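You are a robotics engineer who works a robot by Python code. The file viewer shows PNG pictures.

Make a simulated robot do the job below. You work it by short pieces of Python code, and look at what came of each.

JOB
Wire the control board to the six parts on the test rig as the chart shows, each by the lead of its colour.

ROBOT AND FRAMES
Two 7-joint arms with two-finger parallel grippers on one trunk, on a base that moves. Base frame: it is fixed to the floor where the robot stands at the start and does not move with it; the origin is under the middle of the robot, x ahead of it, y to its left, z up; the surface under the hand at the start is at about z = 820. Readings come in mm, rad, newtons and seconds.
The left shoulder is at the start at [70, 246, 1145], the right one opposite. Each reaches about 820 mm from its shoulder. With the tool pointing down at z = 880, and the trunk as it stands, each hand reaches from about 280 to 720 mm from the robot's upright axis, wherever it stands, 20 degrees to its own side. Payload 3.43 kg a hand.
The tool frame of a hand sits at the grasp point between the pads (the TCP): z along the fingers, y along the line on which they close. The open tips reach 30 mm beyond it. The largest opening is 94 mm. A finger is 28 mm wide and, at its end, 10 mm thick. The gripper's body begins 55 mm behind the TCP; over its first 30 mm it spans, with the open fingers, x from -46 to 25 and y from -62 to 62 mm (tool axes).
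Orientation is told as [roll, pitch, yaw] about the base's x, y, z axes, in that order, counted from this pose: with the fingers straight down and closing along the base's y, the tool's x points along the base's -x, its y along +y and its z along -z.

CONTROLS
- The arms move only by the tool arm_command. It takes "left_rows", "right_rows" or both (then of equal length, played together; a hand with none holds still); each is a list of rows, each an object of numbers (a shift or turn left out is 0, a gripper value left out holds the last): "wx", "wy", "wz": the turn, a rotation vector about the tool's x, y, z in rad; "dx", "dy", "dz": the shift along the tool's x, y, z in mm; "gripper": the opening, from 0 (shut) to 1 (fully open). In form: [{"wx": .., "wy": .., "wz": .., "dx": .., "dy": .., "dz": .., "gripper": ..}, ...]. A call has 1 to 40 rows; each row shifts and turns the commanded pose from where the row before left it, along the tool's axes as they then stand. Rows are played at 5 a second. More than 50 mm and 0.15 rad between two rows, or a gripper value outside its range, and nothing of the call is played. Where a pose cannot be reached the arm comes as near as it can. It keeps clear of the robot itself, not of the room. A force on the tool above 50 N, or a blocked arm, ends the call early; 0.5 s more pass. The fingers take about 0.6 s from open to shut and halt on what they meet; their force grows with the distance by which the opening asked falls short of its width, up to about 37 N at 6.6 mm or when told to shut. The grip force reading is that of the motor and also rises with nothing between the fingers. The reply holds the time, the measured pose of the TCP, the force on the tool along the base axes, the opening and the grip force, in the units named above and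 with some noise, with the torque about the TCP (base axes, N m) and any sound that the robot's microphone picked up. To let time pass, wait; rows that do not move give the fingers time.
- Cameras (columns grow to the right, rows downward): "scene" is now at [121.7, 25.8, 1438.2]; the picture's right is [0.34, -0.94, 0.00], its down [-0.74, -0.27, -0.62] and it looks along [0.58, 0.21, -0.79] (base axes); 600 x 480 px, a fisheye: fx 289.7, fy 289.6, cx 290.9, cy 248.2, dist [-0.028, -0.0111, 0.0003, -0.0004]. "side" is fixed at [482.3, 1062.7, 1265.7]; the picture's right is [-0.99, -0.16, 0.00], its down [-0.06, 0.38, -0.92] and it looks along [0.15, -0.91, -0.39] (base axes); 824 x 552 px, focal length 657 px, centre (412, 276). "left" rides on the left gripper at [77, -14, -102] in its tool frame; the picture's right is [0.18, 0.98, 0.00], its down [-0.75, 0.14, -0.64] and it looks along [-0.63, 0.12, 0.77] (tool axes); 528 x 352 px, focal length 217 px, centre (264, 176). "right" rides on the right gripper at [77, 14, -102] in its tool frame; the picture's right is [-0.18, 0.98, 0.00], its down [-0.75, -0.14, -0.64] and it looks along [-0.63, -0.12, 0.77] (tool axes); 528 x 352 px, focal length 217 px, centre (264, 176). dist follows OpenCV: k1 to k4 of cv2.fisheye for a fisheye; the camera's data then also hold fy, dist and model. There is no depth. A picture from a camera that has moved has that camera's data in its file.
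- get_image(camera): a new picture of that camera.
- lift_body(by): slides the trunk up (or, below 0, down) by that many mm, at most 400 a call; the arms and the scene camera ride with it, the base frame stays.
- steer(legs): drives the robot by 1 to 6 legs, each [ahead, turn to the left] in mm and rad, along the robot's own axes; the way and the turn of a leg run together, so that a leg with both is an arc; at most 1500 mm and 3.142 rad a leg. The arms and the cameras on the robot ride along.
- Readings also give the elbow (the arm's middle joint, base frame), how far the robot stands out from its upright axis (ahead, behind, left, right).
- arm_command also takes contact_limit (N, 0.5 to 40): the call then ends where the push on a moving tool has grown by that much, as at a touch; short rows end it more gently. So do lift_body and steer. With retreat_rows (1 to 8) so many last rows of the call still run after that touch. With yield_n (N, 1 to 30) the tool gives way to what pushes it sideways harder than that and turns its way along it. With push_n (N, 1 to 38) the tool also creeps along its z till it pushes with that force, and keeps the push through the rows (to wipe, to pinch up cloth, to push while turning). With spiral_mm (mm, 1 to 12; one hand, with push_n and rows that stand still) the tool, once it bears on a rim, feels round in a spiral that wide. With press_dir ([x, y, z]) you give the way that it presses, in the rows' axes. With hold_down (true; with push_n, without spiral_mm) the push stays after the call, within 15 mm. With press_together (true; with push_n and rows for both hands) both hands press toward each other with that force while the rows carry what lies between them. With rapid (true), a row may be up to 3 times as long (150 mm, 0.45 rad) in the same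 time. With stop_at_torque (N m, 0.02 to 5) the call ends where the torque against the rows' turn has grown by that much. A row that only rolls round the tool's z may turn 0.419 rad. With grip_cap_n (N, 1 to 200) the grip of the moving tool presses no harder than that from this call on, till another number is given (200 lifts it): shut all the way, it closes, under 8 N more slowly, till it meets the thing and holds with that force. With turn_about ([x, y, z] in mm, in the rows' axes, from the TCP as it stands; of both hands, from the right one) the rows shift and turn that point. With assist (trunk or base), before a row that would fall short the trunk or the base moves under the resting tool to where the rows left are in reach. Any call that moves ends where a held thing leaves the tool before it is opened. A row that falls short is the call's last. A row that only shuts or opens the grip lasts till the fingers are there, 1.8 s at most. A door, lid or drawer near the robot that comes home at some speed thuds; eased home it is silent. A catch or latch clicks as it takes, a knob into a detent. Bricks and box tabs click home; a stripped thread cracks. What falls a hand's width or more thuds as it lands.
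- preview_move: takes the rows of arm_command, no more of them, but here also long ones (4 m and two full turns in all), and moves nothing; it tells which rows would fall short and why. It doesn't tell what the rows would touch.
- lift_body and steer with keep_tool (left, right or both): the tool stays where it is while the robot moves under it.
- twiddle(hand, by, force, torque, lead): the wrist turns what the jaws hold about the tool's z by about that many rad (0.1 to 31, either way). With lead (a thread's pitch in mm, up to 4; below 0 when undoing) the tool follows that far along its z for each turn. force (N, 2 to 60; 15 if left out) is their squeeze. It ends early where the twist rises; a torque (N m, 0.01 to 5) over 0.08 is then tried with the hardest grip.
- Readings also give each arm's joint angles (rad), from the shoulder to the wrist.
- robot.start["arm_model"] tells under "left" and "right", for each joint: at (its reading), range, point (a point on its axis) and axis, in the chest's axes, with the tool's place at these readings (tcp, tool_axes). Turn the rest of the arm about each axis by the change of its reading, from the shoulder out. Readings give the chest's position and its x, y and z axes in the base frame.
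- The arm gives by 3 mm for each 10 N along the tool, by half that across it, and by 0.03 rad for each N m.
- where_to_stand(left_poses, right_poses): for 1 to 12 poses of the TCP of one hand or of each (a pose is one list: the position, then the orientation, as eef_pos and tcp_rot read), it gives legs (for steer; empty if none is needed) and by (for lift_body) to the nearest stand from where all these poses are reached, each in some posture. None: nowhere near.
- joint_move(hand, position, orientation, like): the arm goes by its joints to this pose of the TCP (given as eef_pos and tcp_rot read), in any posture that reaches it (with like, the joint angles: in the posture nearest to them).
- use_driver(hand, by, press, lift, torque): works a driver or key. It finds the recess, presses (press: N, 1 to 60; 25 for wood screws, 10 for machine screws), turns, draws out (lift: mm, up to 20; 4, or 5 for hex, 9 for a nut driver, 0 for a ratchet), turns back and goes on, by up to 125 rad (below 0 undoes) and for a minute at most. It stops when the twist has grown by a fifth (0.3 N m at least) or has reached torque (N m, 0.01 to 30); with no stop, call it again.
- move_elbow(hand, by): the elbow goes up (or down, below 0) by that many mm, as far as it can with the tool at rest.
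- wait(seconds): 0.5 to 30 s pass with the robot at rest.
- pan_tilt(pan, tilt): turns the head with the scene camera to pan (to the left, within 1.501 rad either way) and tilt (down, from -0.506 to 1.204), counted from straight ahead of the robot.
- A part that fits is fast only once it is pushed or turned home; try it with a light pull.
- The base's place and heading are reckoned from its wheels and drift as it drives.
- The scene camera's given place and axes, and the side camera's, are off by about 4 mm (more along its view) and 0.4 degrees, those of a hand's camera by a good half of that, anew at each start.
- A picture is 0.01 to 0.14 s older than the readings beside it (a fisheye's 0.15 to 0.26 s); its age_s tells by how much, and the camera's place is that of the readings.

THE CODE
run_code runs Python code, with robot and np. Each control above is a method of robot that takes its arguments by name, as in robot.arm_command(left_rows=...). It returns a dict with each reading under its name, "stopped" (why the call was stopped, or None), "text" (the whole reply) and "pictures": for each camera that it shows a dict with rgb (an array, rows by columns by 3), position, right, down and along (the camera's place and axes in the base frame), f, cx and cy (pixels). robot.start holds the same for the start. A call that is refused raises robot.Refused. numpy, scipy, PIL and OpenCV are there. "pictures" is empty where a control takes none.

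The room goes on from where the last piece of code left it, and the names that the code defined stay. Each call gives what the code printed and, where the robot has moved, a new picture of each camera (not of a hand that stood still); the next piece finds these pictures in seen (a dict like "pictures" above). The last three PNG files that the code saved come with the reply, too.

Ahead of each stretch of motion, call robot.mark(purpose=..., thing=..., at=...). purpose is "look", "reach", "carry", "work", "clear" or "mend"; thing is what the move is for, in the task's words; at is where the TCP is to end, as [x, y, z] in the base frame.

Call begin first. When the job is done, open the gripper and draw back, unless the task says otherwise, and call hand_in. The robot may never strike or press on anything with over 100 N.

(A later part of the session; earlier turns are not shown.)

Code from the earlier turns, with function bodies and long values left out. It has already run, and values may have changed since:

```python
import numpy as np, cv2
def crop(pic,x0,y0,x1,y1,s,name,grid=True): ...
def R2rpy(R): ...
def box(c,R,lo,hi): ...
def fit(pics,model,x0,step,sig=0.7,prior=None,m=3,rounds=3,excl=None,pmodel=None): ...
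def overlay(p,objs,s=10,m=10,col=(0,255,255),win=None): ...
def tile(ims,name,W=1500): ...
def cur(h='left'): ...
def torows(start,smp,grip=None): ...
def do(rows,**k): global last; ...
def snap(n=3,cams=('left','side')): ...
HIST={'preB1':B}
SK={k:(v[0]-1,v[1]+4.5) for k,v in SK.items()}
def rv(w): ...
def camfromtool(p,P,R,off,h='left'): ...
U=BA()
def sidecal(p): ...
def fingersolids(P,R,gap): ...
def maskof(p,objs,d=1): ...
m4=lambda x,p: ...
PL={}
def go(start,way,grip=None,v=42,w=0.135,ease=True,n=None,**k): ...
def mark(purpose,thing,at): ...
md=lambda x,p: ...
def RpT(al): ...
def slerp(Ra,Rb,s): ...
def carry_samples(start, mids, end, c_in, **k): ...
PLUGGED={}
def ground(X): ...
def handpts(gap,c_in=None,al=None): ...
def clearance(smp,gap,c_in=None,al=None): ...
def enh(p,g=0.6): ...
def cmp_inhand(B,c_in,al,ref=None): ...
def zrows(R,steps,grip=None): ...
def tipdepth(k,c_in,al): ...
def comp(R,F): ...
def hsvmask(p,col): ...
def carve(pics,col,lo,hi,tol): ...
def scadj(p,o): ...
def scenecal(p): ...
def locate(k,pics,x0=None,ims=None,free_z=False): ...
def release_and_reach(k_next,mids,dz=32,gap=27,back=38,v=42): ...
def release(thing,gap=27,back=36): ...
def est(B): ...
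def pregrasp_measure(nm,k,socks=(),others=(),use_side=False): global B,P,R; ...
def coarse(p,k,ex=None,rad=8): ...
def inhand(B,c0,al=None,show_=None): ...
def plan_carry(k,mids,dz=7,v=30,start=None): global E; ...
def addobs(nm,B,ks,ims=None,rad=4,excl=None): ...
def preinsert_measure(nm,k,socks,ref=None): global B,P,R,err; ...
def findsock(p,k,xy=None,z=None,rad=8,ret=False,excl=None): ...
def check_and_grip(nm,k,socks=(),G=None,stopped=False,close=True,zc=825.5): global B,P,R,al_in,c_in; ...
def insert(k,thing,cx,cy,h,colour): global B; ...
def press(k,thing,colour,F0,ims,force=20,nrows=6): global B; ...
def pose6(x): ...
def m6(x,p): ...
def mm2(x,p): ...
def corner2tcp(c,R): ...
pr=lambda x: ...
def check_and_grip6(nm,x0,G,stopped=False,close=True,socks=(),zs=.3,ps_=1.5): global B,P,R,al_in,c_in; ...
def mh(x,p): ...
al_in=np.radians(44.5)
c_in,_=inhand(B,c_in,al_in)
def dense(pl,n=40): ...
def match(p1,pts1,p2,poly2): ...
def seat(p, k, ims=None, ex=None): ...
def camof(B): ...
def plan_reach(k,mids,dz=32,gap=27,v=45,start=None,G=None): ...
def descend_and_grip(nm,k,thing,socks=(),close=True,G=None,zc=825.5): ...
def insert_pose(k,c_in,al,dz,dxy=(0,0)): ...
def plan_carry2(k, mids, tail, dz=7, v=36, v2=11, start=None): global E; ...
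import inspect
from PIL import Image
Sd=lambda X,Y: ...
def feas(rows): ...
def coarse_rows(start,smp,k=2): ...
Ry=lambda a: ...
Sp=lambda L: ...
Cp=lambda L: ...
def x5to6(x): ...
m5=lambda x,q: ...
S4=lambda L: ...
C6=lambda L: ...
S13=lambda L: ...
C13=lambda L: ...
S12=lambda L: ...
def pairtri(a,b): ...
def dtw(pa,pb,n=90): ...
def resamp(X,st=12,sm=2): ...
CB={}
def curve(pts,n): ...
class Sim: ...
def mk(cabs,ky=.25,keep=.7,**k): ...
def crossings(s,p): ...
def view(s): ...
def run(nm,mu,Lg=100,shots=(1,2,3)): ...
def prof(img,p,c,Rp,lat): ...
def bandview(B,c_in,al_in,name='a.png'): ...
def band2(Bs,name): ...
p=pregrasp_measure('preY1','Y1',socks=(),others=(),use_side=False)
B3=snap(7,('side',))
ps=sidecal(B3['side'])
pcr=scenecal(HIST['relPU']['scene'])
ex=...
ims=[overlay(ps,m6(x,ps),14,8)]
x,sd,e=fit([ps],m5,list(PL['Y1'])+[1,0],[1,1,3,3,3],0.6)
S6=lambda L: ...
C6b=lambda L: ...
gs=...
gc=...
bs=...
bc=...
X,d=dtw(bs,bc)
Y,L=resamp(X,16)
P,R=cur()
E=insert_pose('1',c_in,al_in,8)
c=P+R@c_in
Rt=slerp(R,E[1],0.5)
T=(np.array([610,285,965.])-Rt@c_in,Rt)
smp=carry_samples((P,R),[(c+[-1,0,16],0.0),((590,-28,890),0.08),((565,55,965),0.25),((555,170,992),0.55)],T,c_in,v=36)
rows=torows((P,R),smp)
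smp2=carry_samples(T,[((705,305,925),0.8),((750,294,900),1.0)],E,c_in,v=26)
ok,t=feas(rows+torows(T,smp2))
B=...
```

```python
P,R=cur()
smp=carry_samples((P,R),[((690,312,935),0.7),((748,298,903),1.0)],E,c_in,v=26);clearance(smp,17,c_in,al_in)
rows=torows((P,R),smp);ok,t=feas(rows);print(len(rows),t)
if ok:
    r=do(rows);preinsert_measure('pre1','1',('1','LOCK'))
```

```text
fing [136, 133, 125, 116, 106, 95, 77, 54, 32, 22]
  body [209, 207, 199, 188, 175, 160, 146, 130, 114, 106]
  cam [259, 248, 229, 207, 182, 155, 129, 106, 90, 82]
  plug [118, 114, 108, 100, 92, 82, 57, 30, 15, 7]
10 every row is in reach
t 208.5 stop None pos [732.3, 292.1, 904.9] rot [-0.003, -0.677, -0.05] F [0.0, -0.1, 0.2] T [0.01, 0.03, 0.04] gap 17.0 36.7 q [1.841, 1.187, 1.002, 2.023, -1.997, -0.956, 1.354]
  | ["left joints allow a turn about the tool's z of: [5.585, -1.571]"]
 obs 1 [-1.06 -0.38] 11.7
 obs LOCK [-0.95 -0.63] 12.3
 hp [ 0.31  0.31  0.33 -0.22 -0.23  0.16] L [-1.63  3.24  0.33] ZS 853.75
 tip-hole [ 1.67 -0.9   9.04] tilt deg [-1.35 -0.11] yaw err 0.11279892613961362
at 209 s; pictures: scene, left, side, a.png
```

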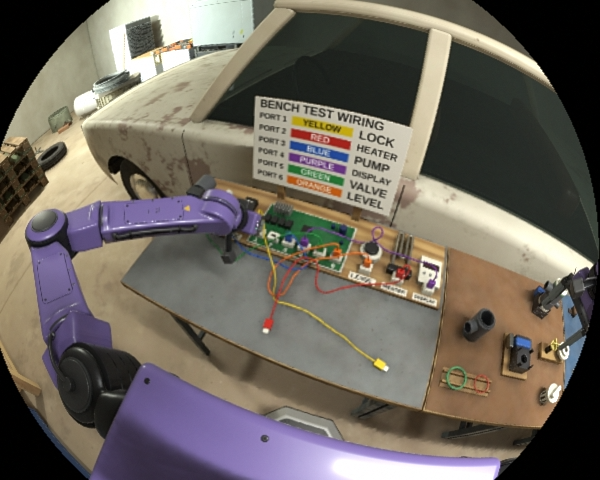

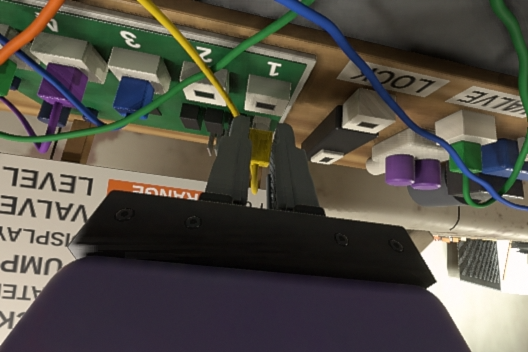

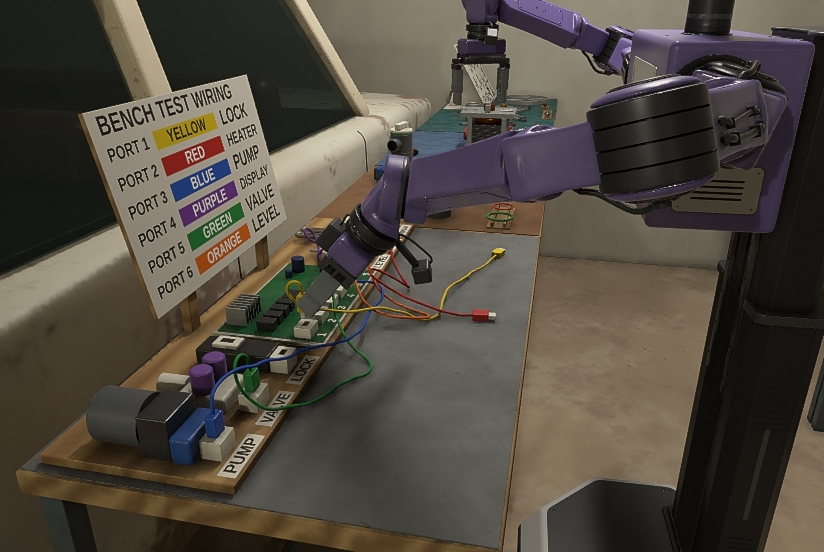

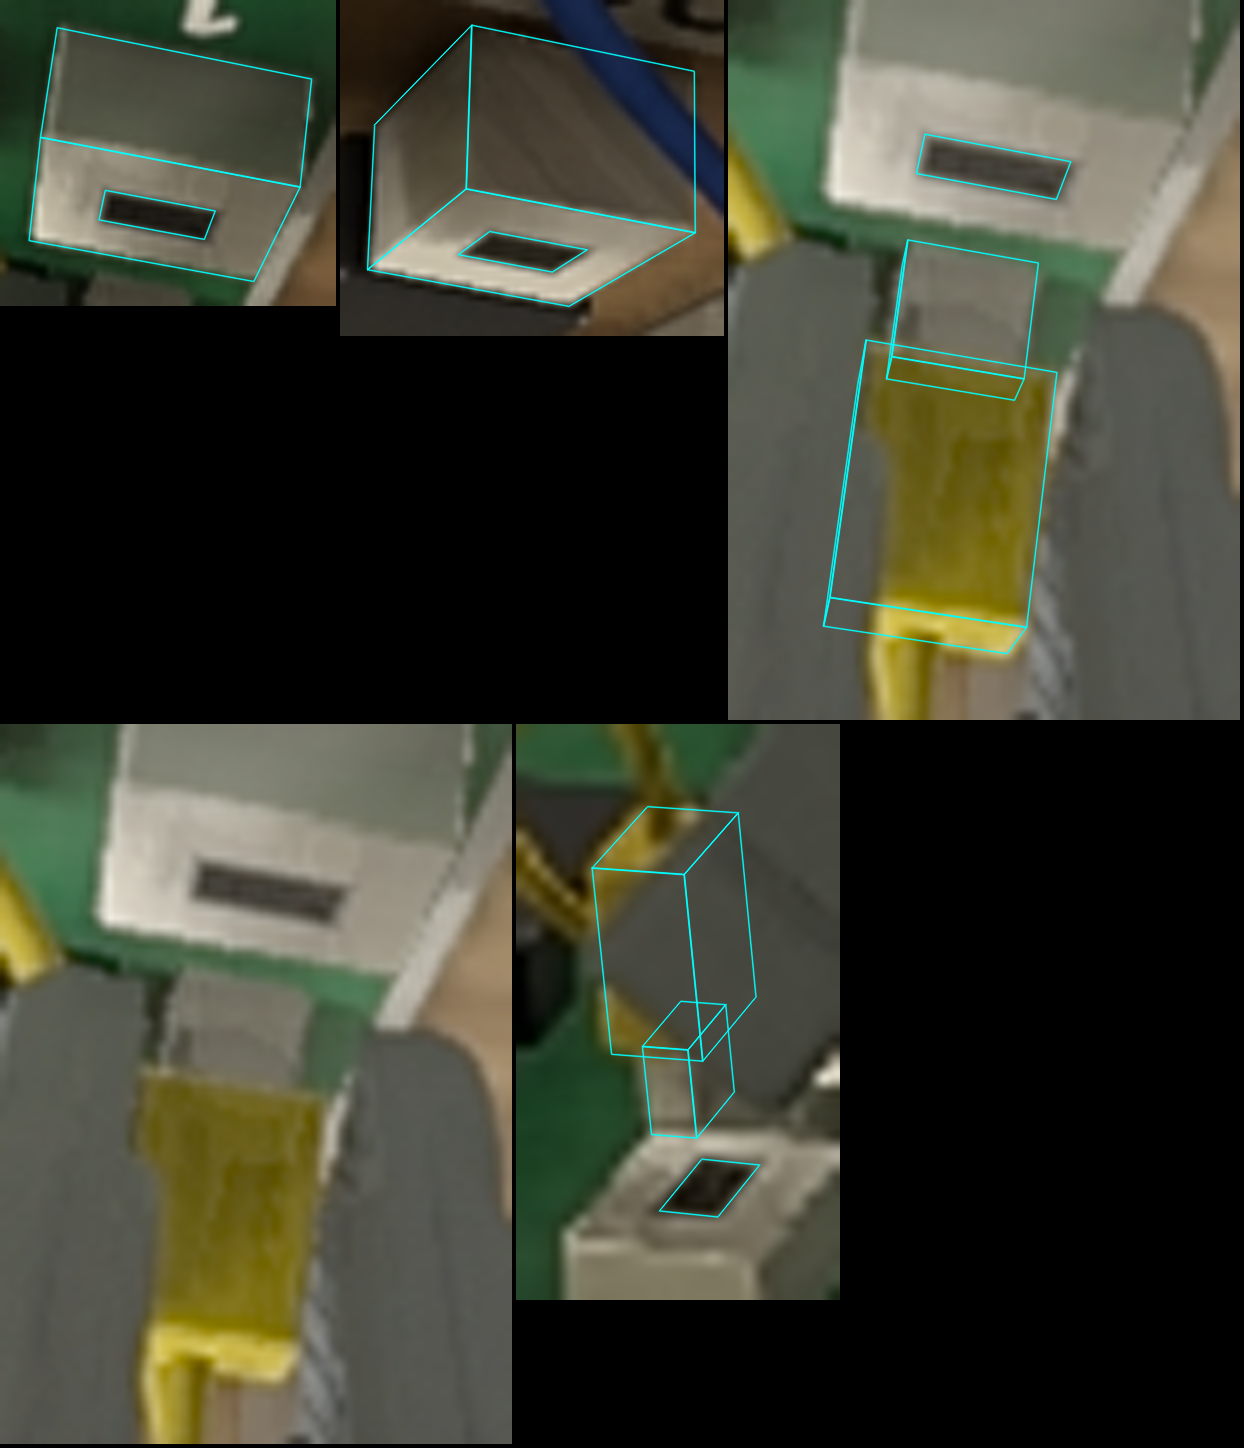

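```python
B=snap(7,('left','side','scene'));p=camfromtool(B['left'],P,R,U['L']);ps=sidecal(B['side']);pc=scenecal(B['scene'])
crop(enh(p),130,0,300,200,5,'a.png');crop(enh(ps),275,265,385,345,11,'b.png');crop(enh(pc),235,200,300,290,11,'c.png')
```

```text
at 209 s; pictures: a.png, b.png, c.png
```

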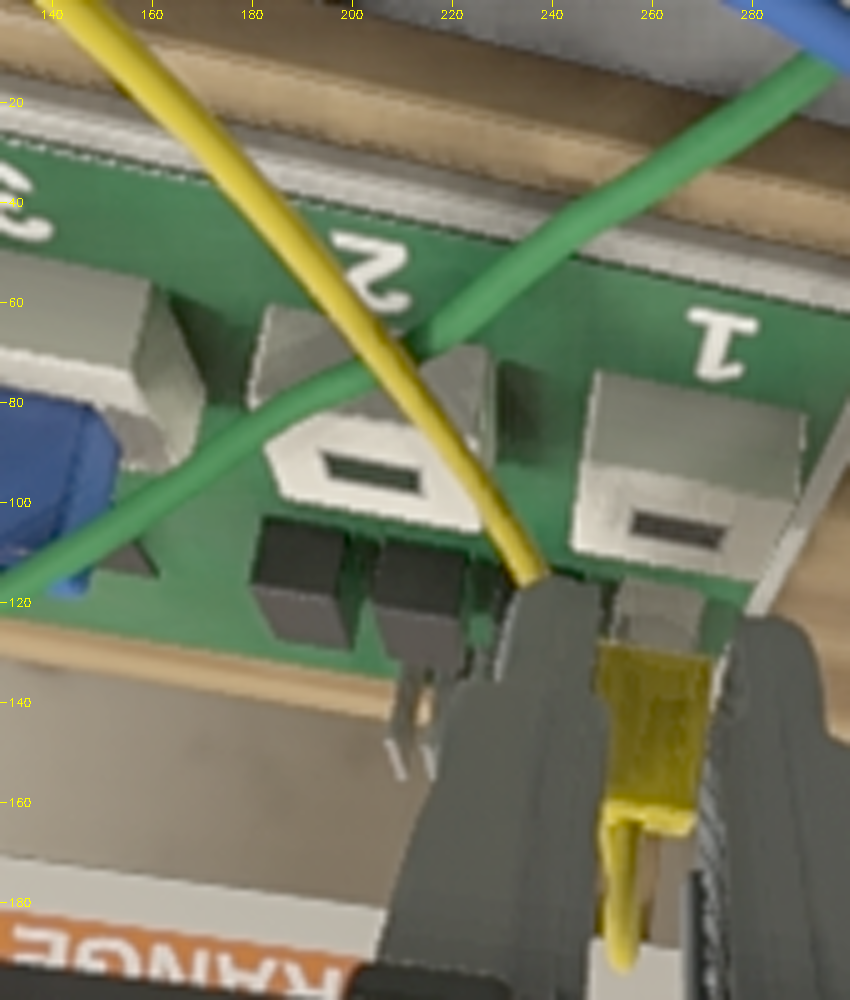

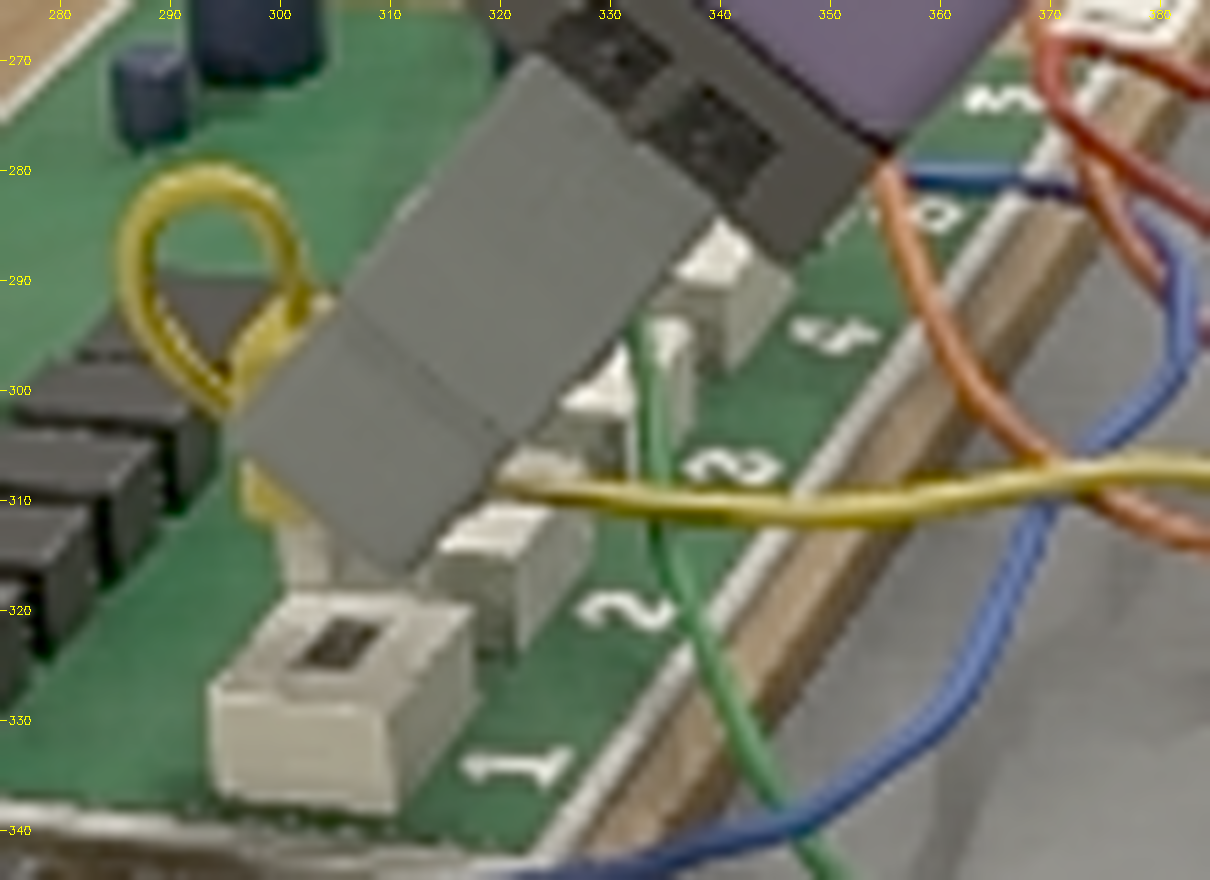

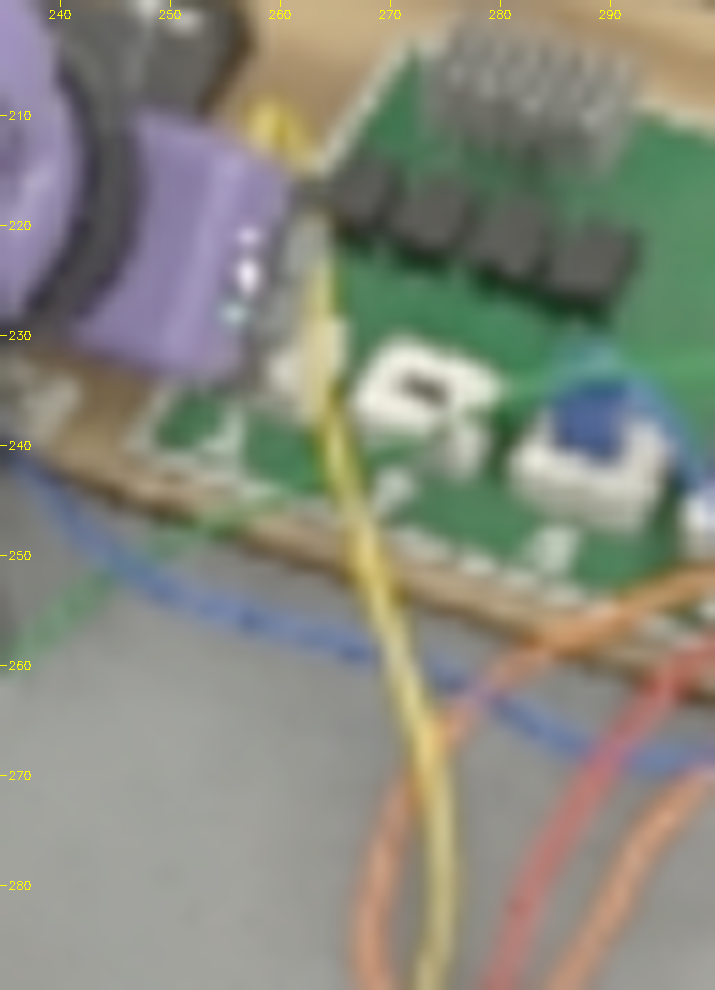

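```python
ys_=[(275+X/11,265+Y/11) for X,Y in [(135,310),(170,365),(225,410),(320,450),(420,475),(500,487),(600,498),(700,508),(820,513),(950,497),(1060,478),(1200,468)]]
o=match(p,[(236,114),(229,101),(220,88),(208,72),(190,49),(170,26),(147,3)],ps,ys_)
ys_=[(275+X/11,265+Y/11) for X,Y in [(295,290),(275,215),(215,178),(150,200),(130,265),(150,335),(190,385),(225,410)]]
o=match(p,[(254,175),(254,190),(251,163)],ps,ys_)
for sgn in(1,-1):print(P+R@[14,sgn*19,30],P+R@[-14,sgn*19,30])
print(SK['1'],SK['2'])
```

```text
(236, 114) [748.52 272.3  868.03] tool [ 10.35 -18.36  38.34] res 0.0
(229, 101) [738.61 267.69 864.86] tool [ 19.88 -23.47  34.78] res 0.0
(220, 88) [730.75 262.28 861.72] tool [ 27.76 -29.27  32.5 ] res 0.0
(208, 72) [722.46 255.79 858.14] tool [ 36.21 -36.17  30.34] res 0.0
(190, 49) [711.9  247.42 854.06] tool [ 46.66 -45.06  27.22] res 0.1
(170, 26) [701.78 240.   851.76] tool [ 55.7  -52.99  22.95] res 0.1
(147, 3) [693.11 232.67 850.31] tool [ 63.08 -60.75  18.91] res 0.0
(254, 175) [760.05 290.13 905.97] tool [-21.69  -0.08  15.34] res 0.0
(254, 190) [766.18 291.68 915.63] tool [-32.46   1.76  11.57] res 0.0
(251, 163) [779.8  286.89 892.57] tool [-28.81  -2.25  38.24] res 0.0
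[742.4  310.04 872.13] [764.21 308.97 889.66]
[740.43 272.09 872.25] [762.24 271.02 889.78]
(np.float64(756.7832461860996), np.float64(291.0504437144964)) (np.float64(754.4174953904386), np.float64(247.1301961067258))
at 209 s; pictures: none, as the robot has not moved
```

```python
ok=insert('1','yellow lead in port 1',-1.5,0.9,err[2],'yellow');print(ok,PLUGGED)
```

```text
t 210.2 stop stopped in row 6 (left hand): the force on the tool changed by as much as was asked; the commanded pose now lies on the row's line, as far along as the tool got pos [733.4, 291.8, 892.6] rot [-0.003, -0.676, -0.05] F [-1.5, 1.4, 0.0] T [0.0, 0.03, -0.03] gap 17.0 37.5 q [1.824, 1.183, 0.99, 2.019, -2.032, -0.937, 1.37]
  | ["left joints allow a turn about the tool's z of: [5.585, -1.571]", "stopped in row 6 (left hand): the force on the tool changed by as much as was asked; the commanded pose now lies on the row's line, as far along as the tool got"]
 depth 3.3 dF [-1.5  1.5 -0.2]
False {'3': 'blue', '6': 'orange', 'LEVEL': 'orange', 'HEATER': 'red', '4': 'purple', '5': 'green', 'DISPLAY': 'purple', 'VALVE': 'green', 'PUMP': 'blue'}
at 210 s; pictures: scene, left, side, a.png
```

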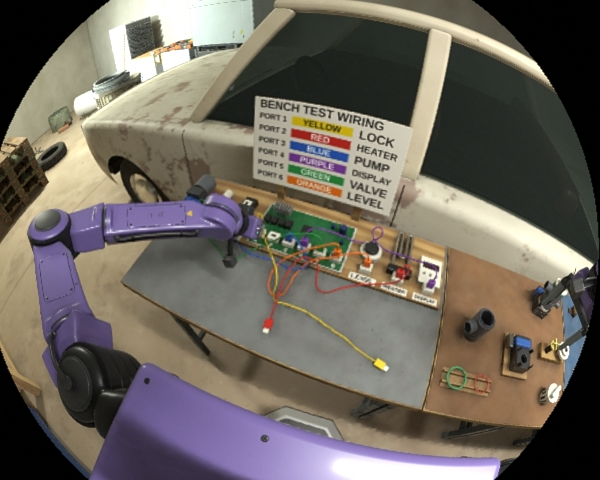

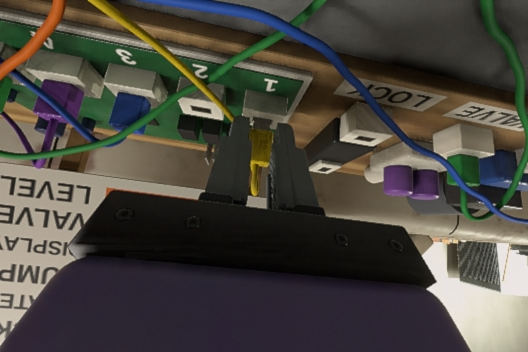

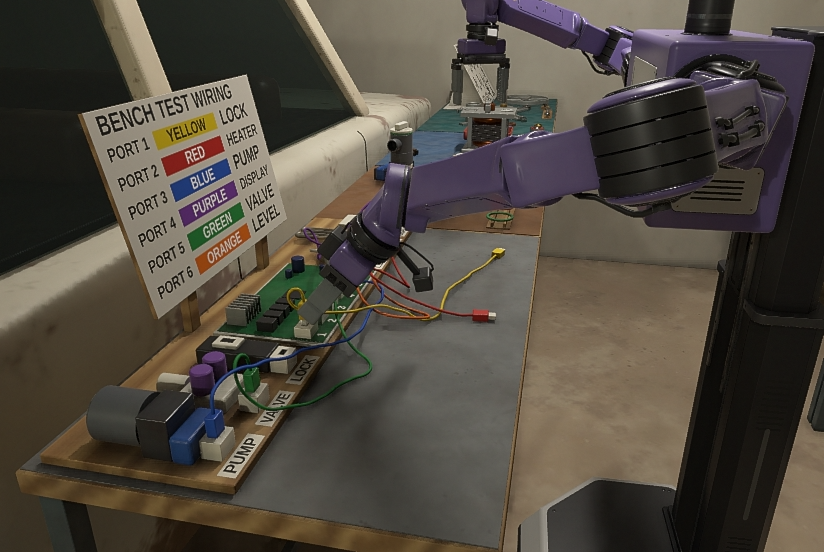

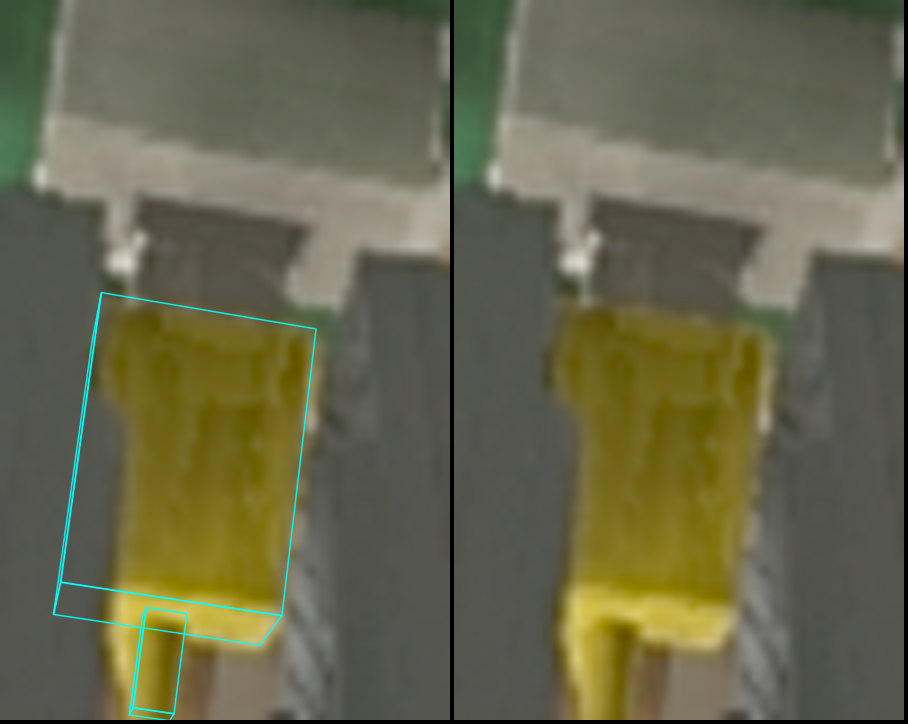

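```python
ims=[];ok=press('1','yellow lead in port 1','yellow',np.zeros(3),ims,force=22,nrows=7);print(ok);tile(ims,'a.png')
```

```text
t 211.9 stop None pos [731.2, 292.1, 883.7] rot [0.002, -0.695, -0.049] F [-7.8, 2.0, 16.9] T [0.04, -0.24, 0.05] gap 17.0 36.8 q [1.792, 1.169, 0.983, 2.004, -2.103, -0.906, 1.41]
  | ["left joints allow a turn about the tool's z of: [5.585, -1.571]", 'heard: snap']
 tip [  0.08  -0.11 -11.14]
t 213.1 stop None pos [731.4, 292.2, 883.9] rot [-0.004, -0.687, -0.049] F [-2.6, -0.2, 1.7] T [0.02, -0.05, -0.02] gap 17.0 37.1 q [1.803, 1.178, 0.977, 2.012, -2.089, -0.911, 1.403]
  | ["left joints allow a turn about the tool's z of: [5.585, -1.571]"]
 tip [ -0.06  -0.28 -11.14] dF [-2.6 -0.2  1.7]
True
at 213 s; pictures: scene, left, side, a.png
```

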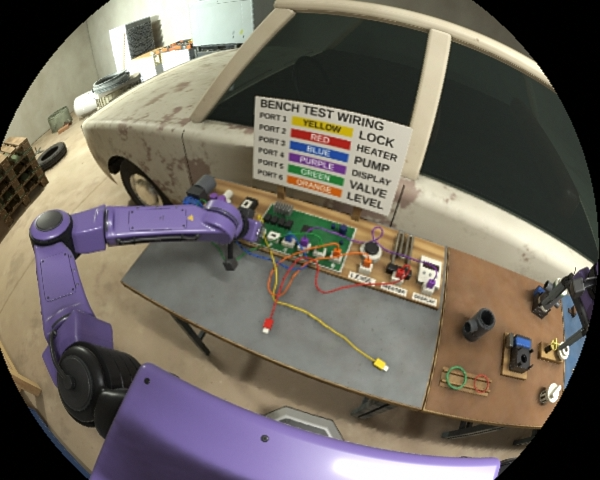

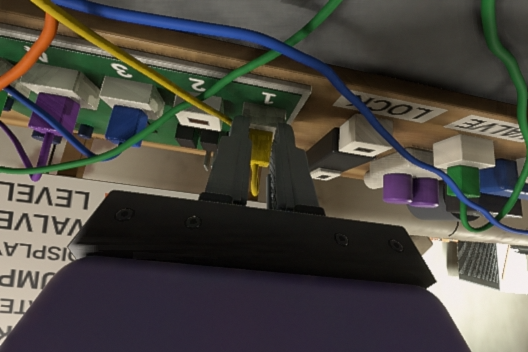

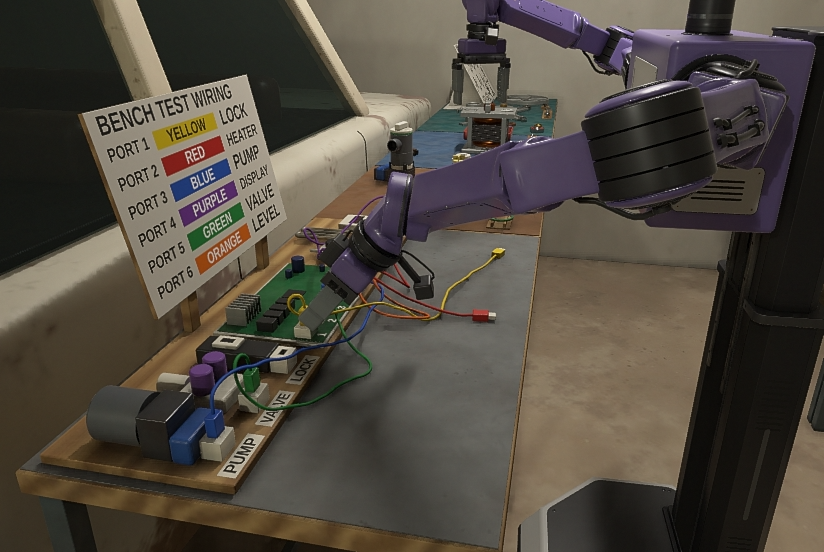

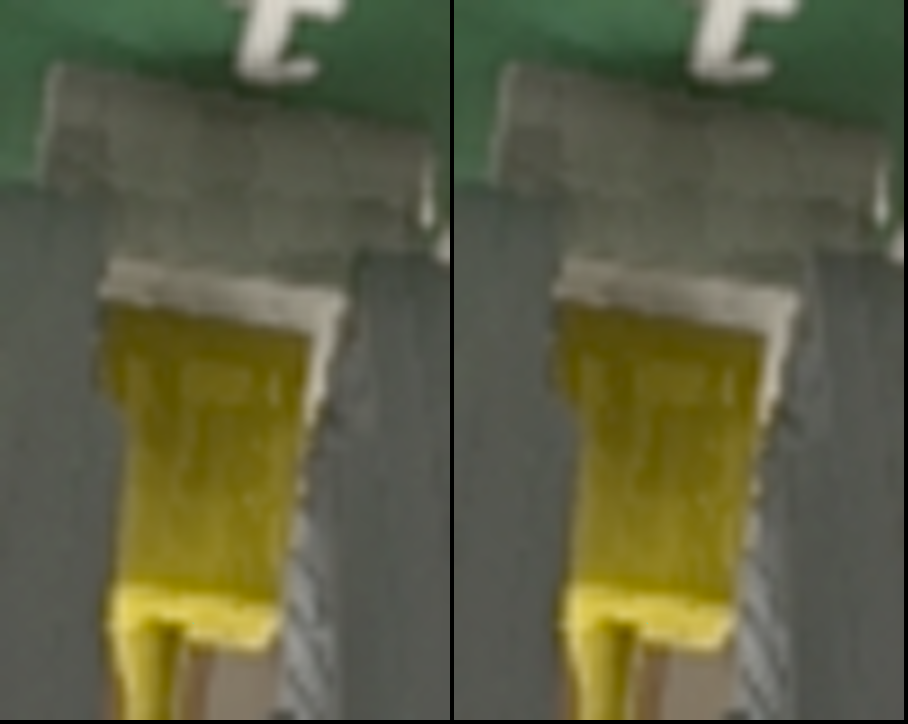

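```python
P,R=cur();mark('work','yellow lead in port 1, light pull',P+[0,0,1])
r=do(zrows(R,[[-.35,0,1.3],[-.3,0,1.2],[0,0,0],[0,0,0]]),contact_limit=7);td=tipdepth('1',c_in,al_in);print(td)
B=snap();ims=cmp_inhand(B,c_in,al_in)[1:]
exec(inspect.getsource(press).replace('up=0.48*(F[2]+3)','up=0.57*(F[2]+3)'))
if td[2]<-9.6:
    r=release('yellow lead in port 1')
    B=snap(7,('left','side','scene'));HIST['rel1']=B
    seat(sidecal(B['side']),'1',ims);seat(camfromtool(B['left'],*est(B),U['L']),'1',ims)
    ims.append(cv2.resize(enh(B['left'])['rgb'][0:190,60:330],None,fx=4,fy=4,interpolation=cv2.INTER_CUBIC))
    crop(enh(B['scene']),200,200,430,390,6,'b.png');crop(enh(B['side']),280,230,520,370,6,'c.png')
tile(ims,'a.png',1800)
```

```text
t 214.1 stop None pos [731.6, 292.2, 884.2] rot [-0.005, -0.679, -0.048] F [-2.3, -0.5, -1.1] T [-0.06, 0.08, -0.06] gap 17.0 37.0 q [1.808, 1.176, 0.977, 2.011, -2.072, -0.913, 1.391]
  | ["left joints allow a turn about the tool's z of: [5.585, -1.571]"]
[ -0.19  -0.29 -11.05]
t 215.8 stop None pos [709.1, 292.4, 916.9] rot [-0.003, -0.679, -0.048] F [-0.6, -0.3, 0.3] T [-0.02, -0.04, 0.0] gap 26.8 0.1 q [1.897, 1.274, 0.983, 2.128, -1.984, -1.011, 1.358]
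  | ["left joints allow a turn about the tool's z of: [5.585, -1.571]"]
 seat 1 gap 0.56 off [ 0.25  0.51 -0.53] 11.6
 seat 1 gap 1.43 off [-0.17 -0.87 -0.89] 11.3
at 216 s; pictures: scene, left, side, b.png, c.png, a.png
```

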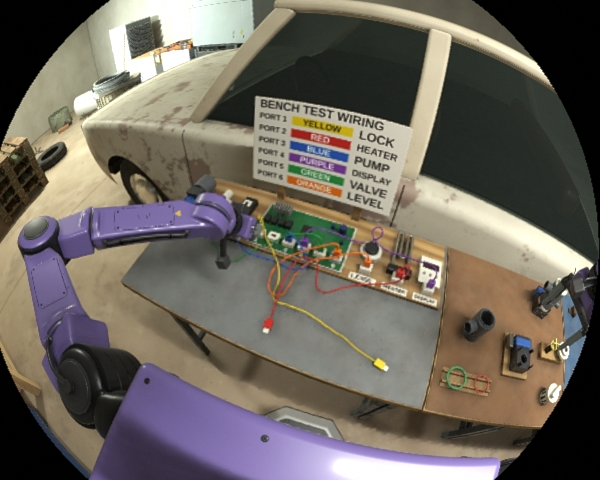

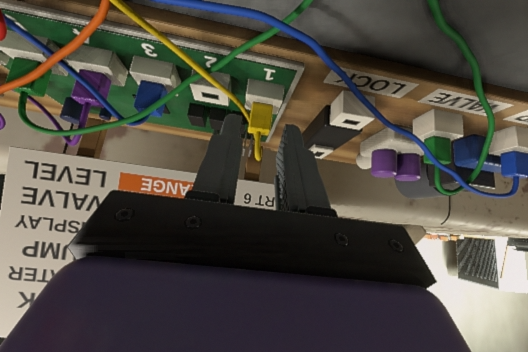

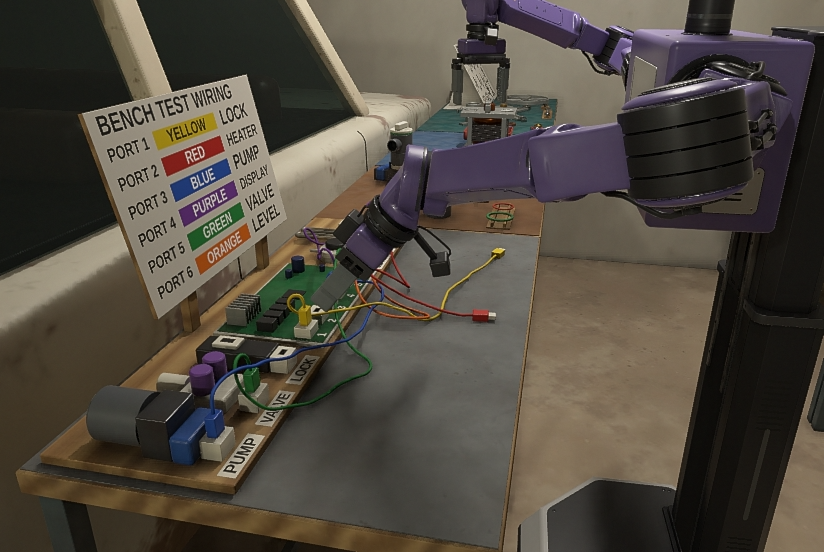

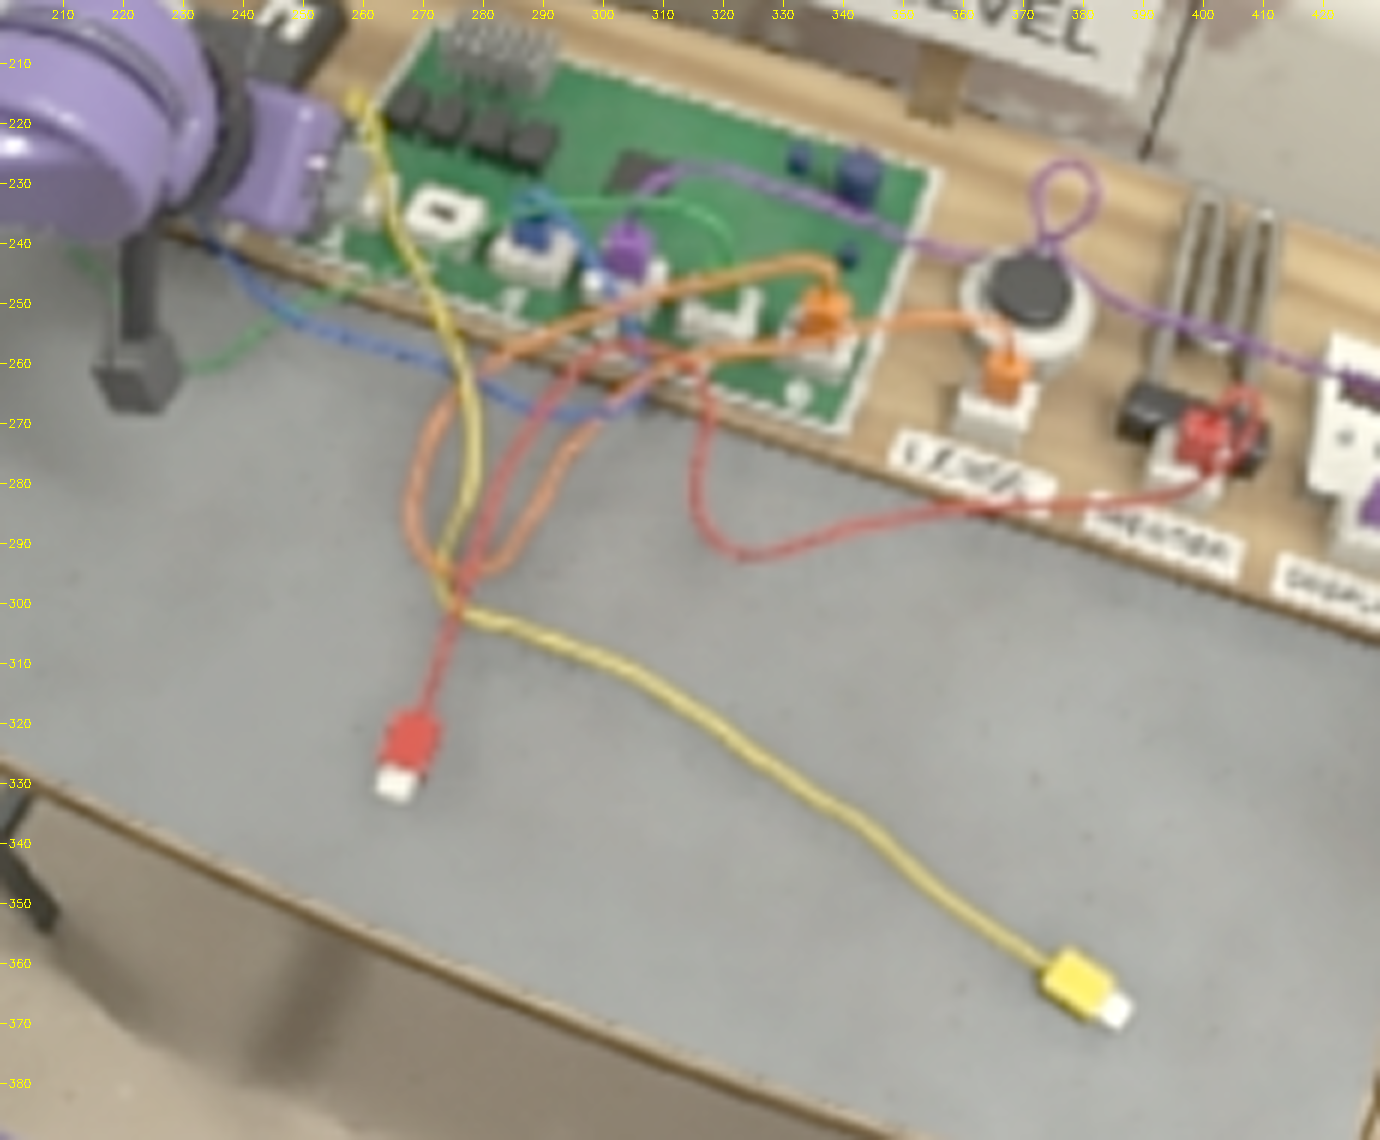

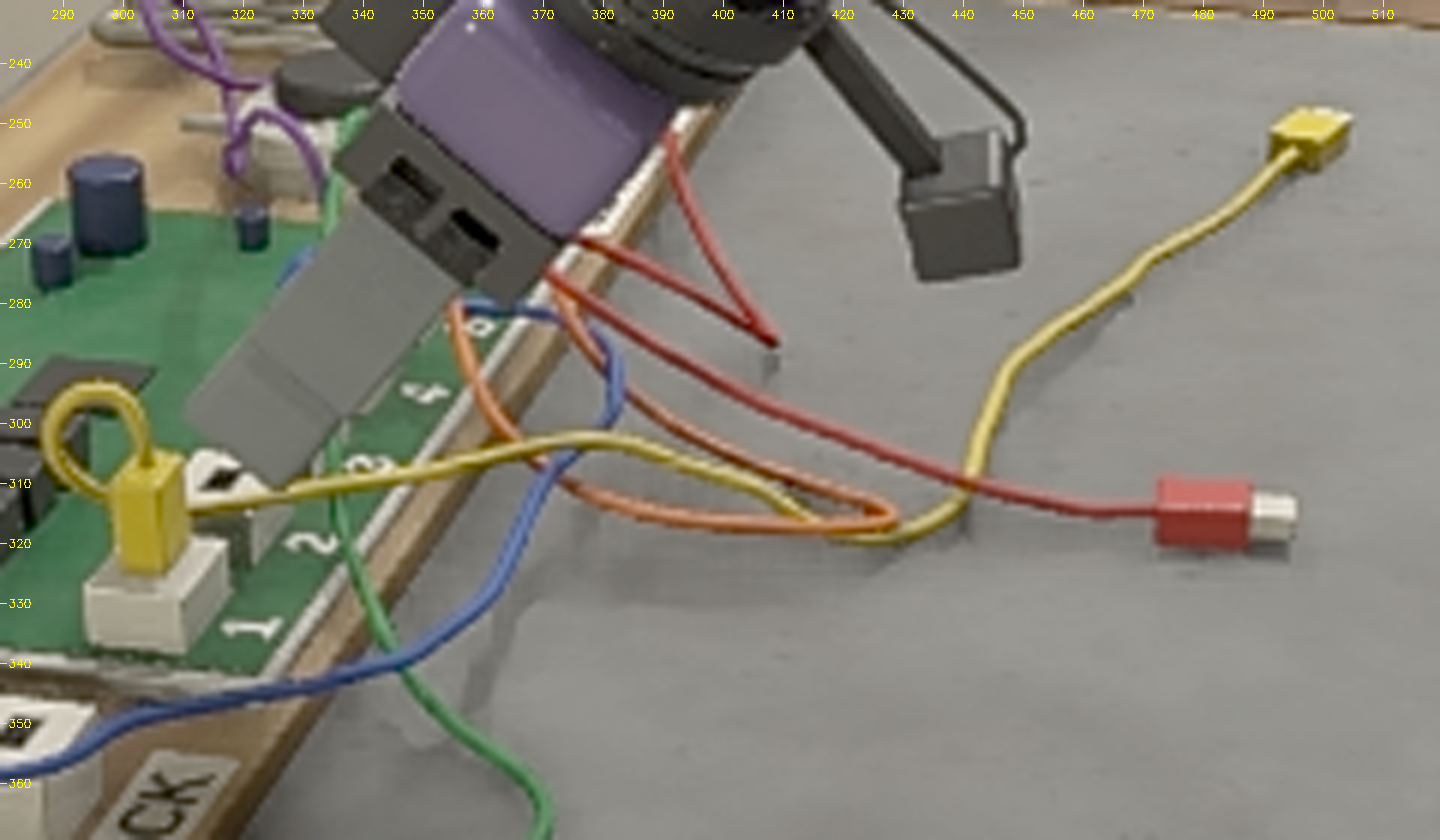

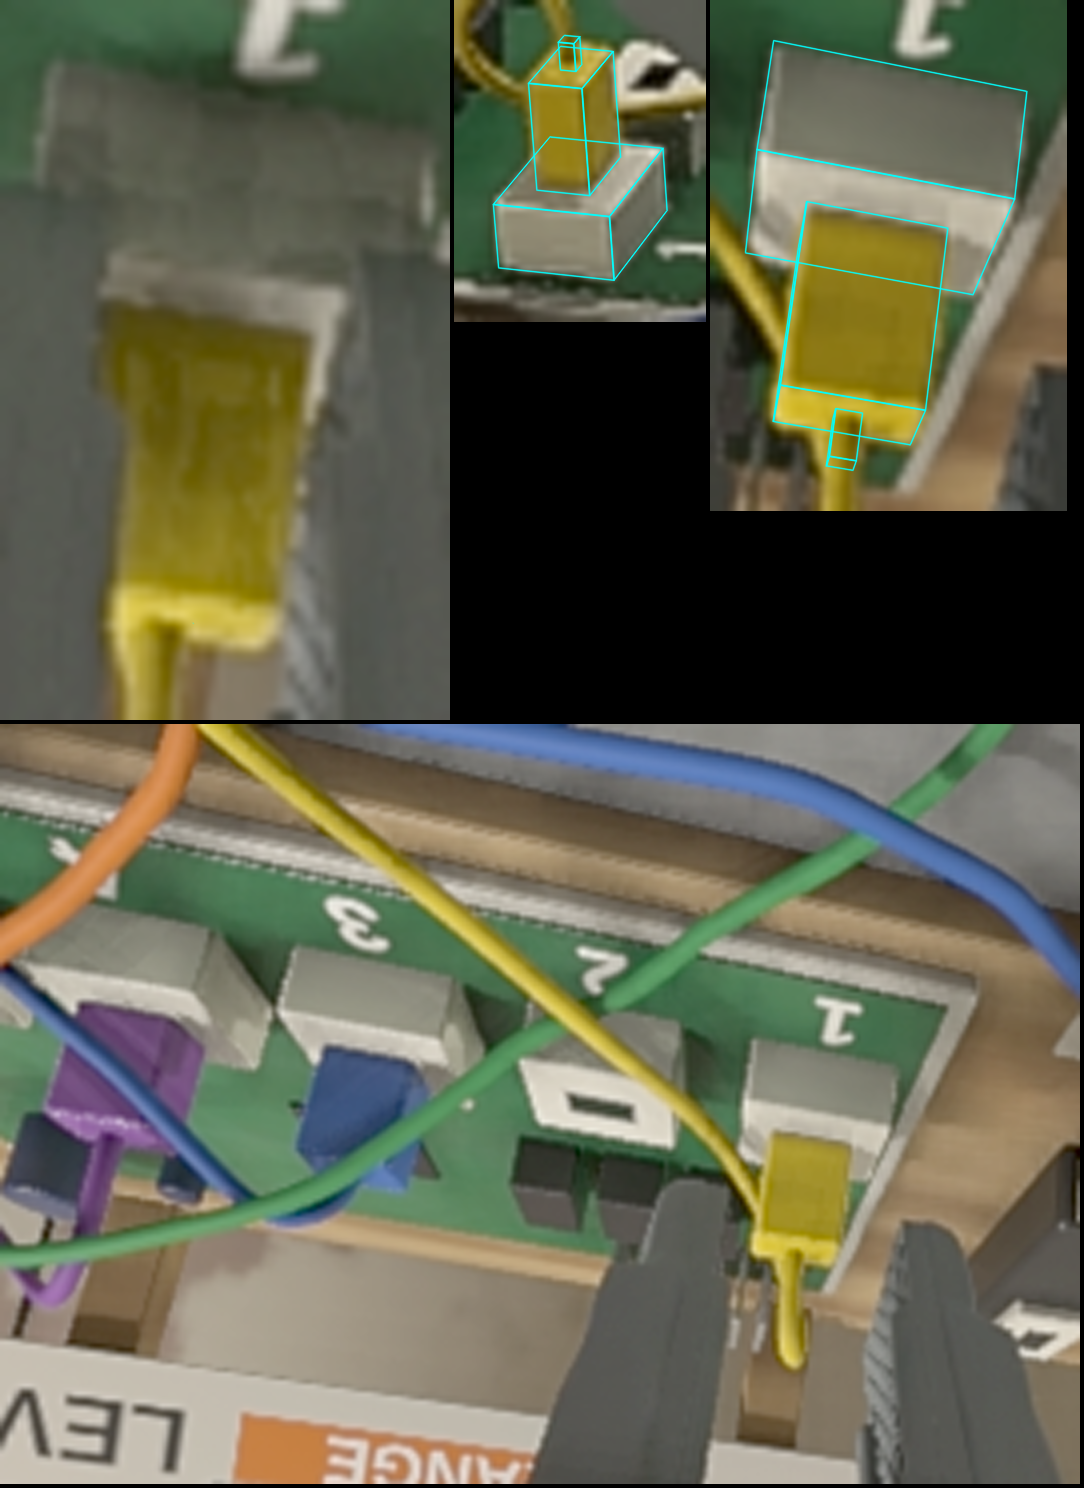

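```python
import inspect
B=snap(6,['scene','side','left']) if True else None
print(B.keys())
```

```text
dict_keys(['scene', 'side', 'left', 'P', 'R', 'gap'])
at 216 s; pictures: none, as the robot has not moved
```

```python
pc=scenecal(B['scene']);ps=sidecal(B['side']);P,R=est(B);pl=camfromtool(B['left'],P,R,U['L'])
Image.fromarray(cv2.resize(B['scene']['rgb'],None,fx=2.5,fy=2.5,interpolation=cv2.INTER_CUBIC)).save('a.png')
Image.fromarray(cv2.resize(B['side']['rgb'],None,fx=2,fy=2,interpolation=cv2.INTER_CUBIC)).save('b.png')
Image.fromarray(cv2.resize(B['left']['rgb'],None,fx=3,fy=3,interpolation=cv2.INTER_CUBIC)).save('c.png')
print(P,R2rpy(R))
```

```text
[709.94 292.54 917.46] [-0.   -0.68 -0.05]
at 216 s; pictures: a.png, b.png, c.png
```

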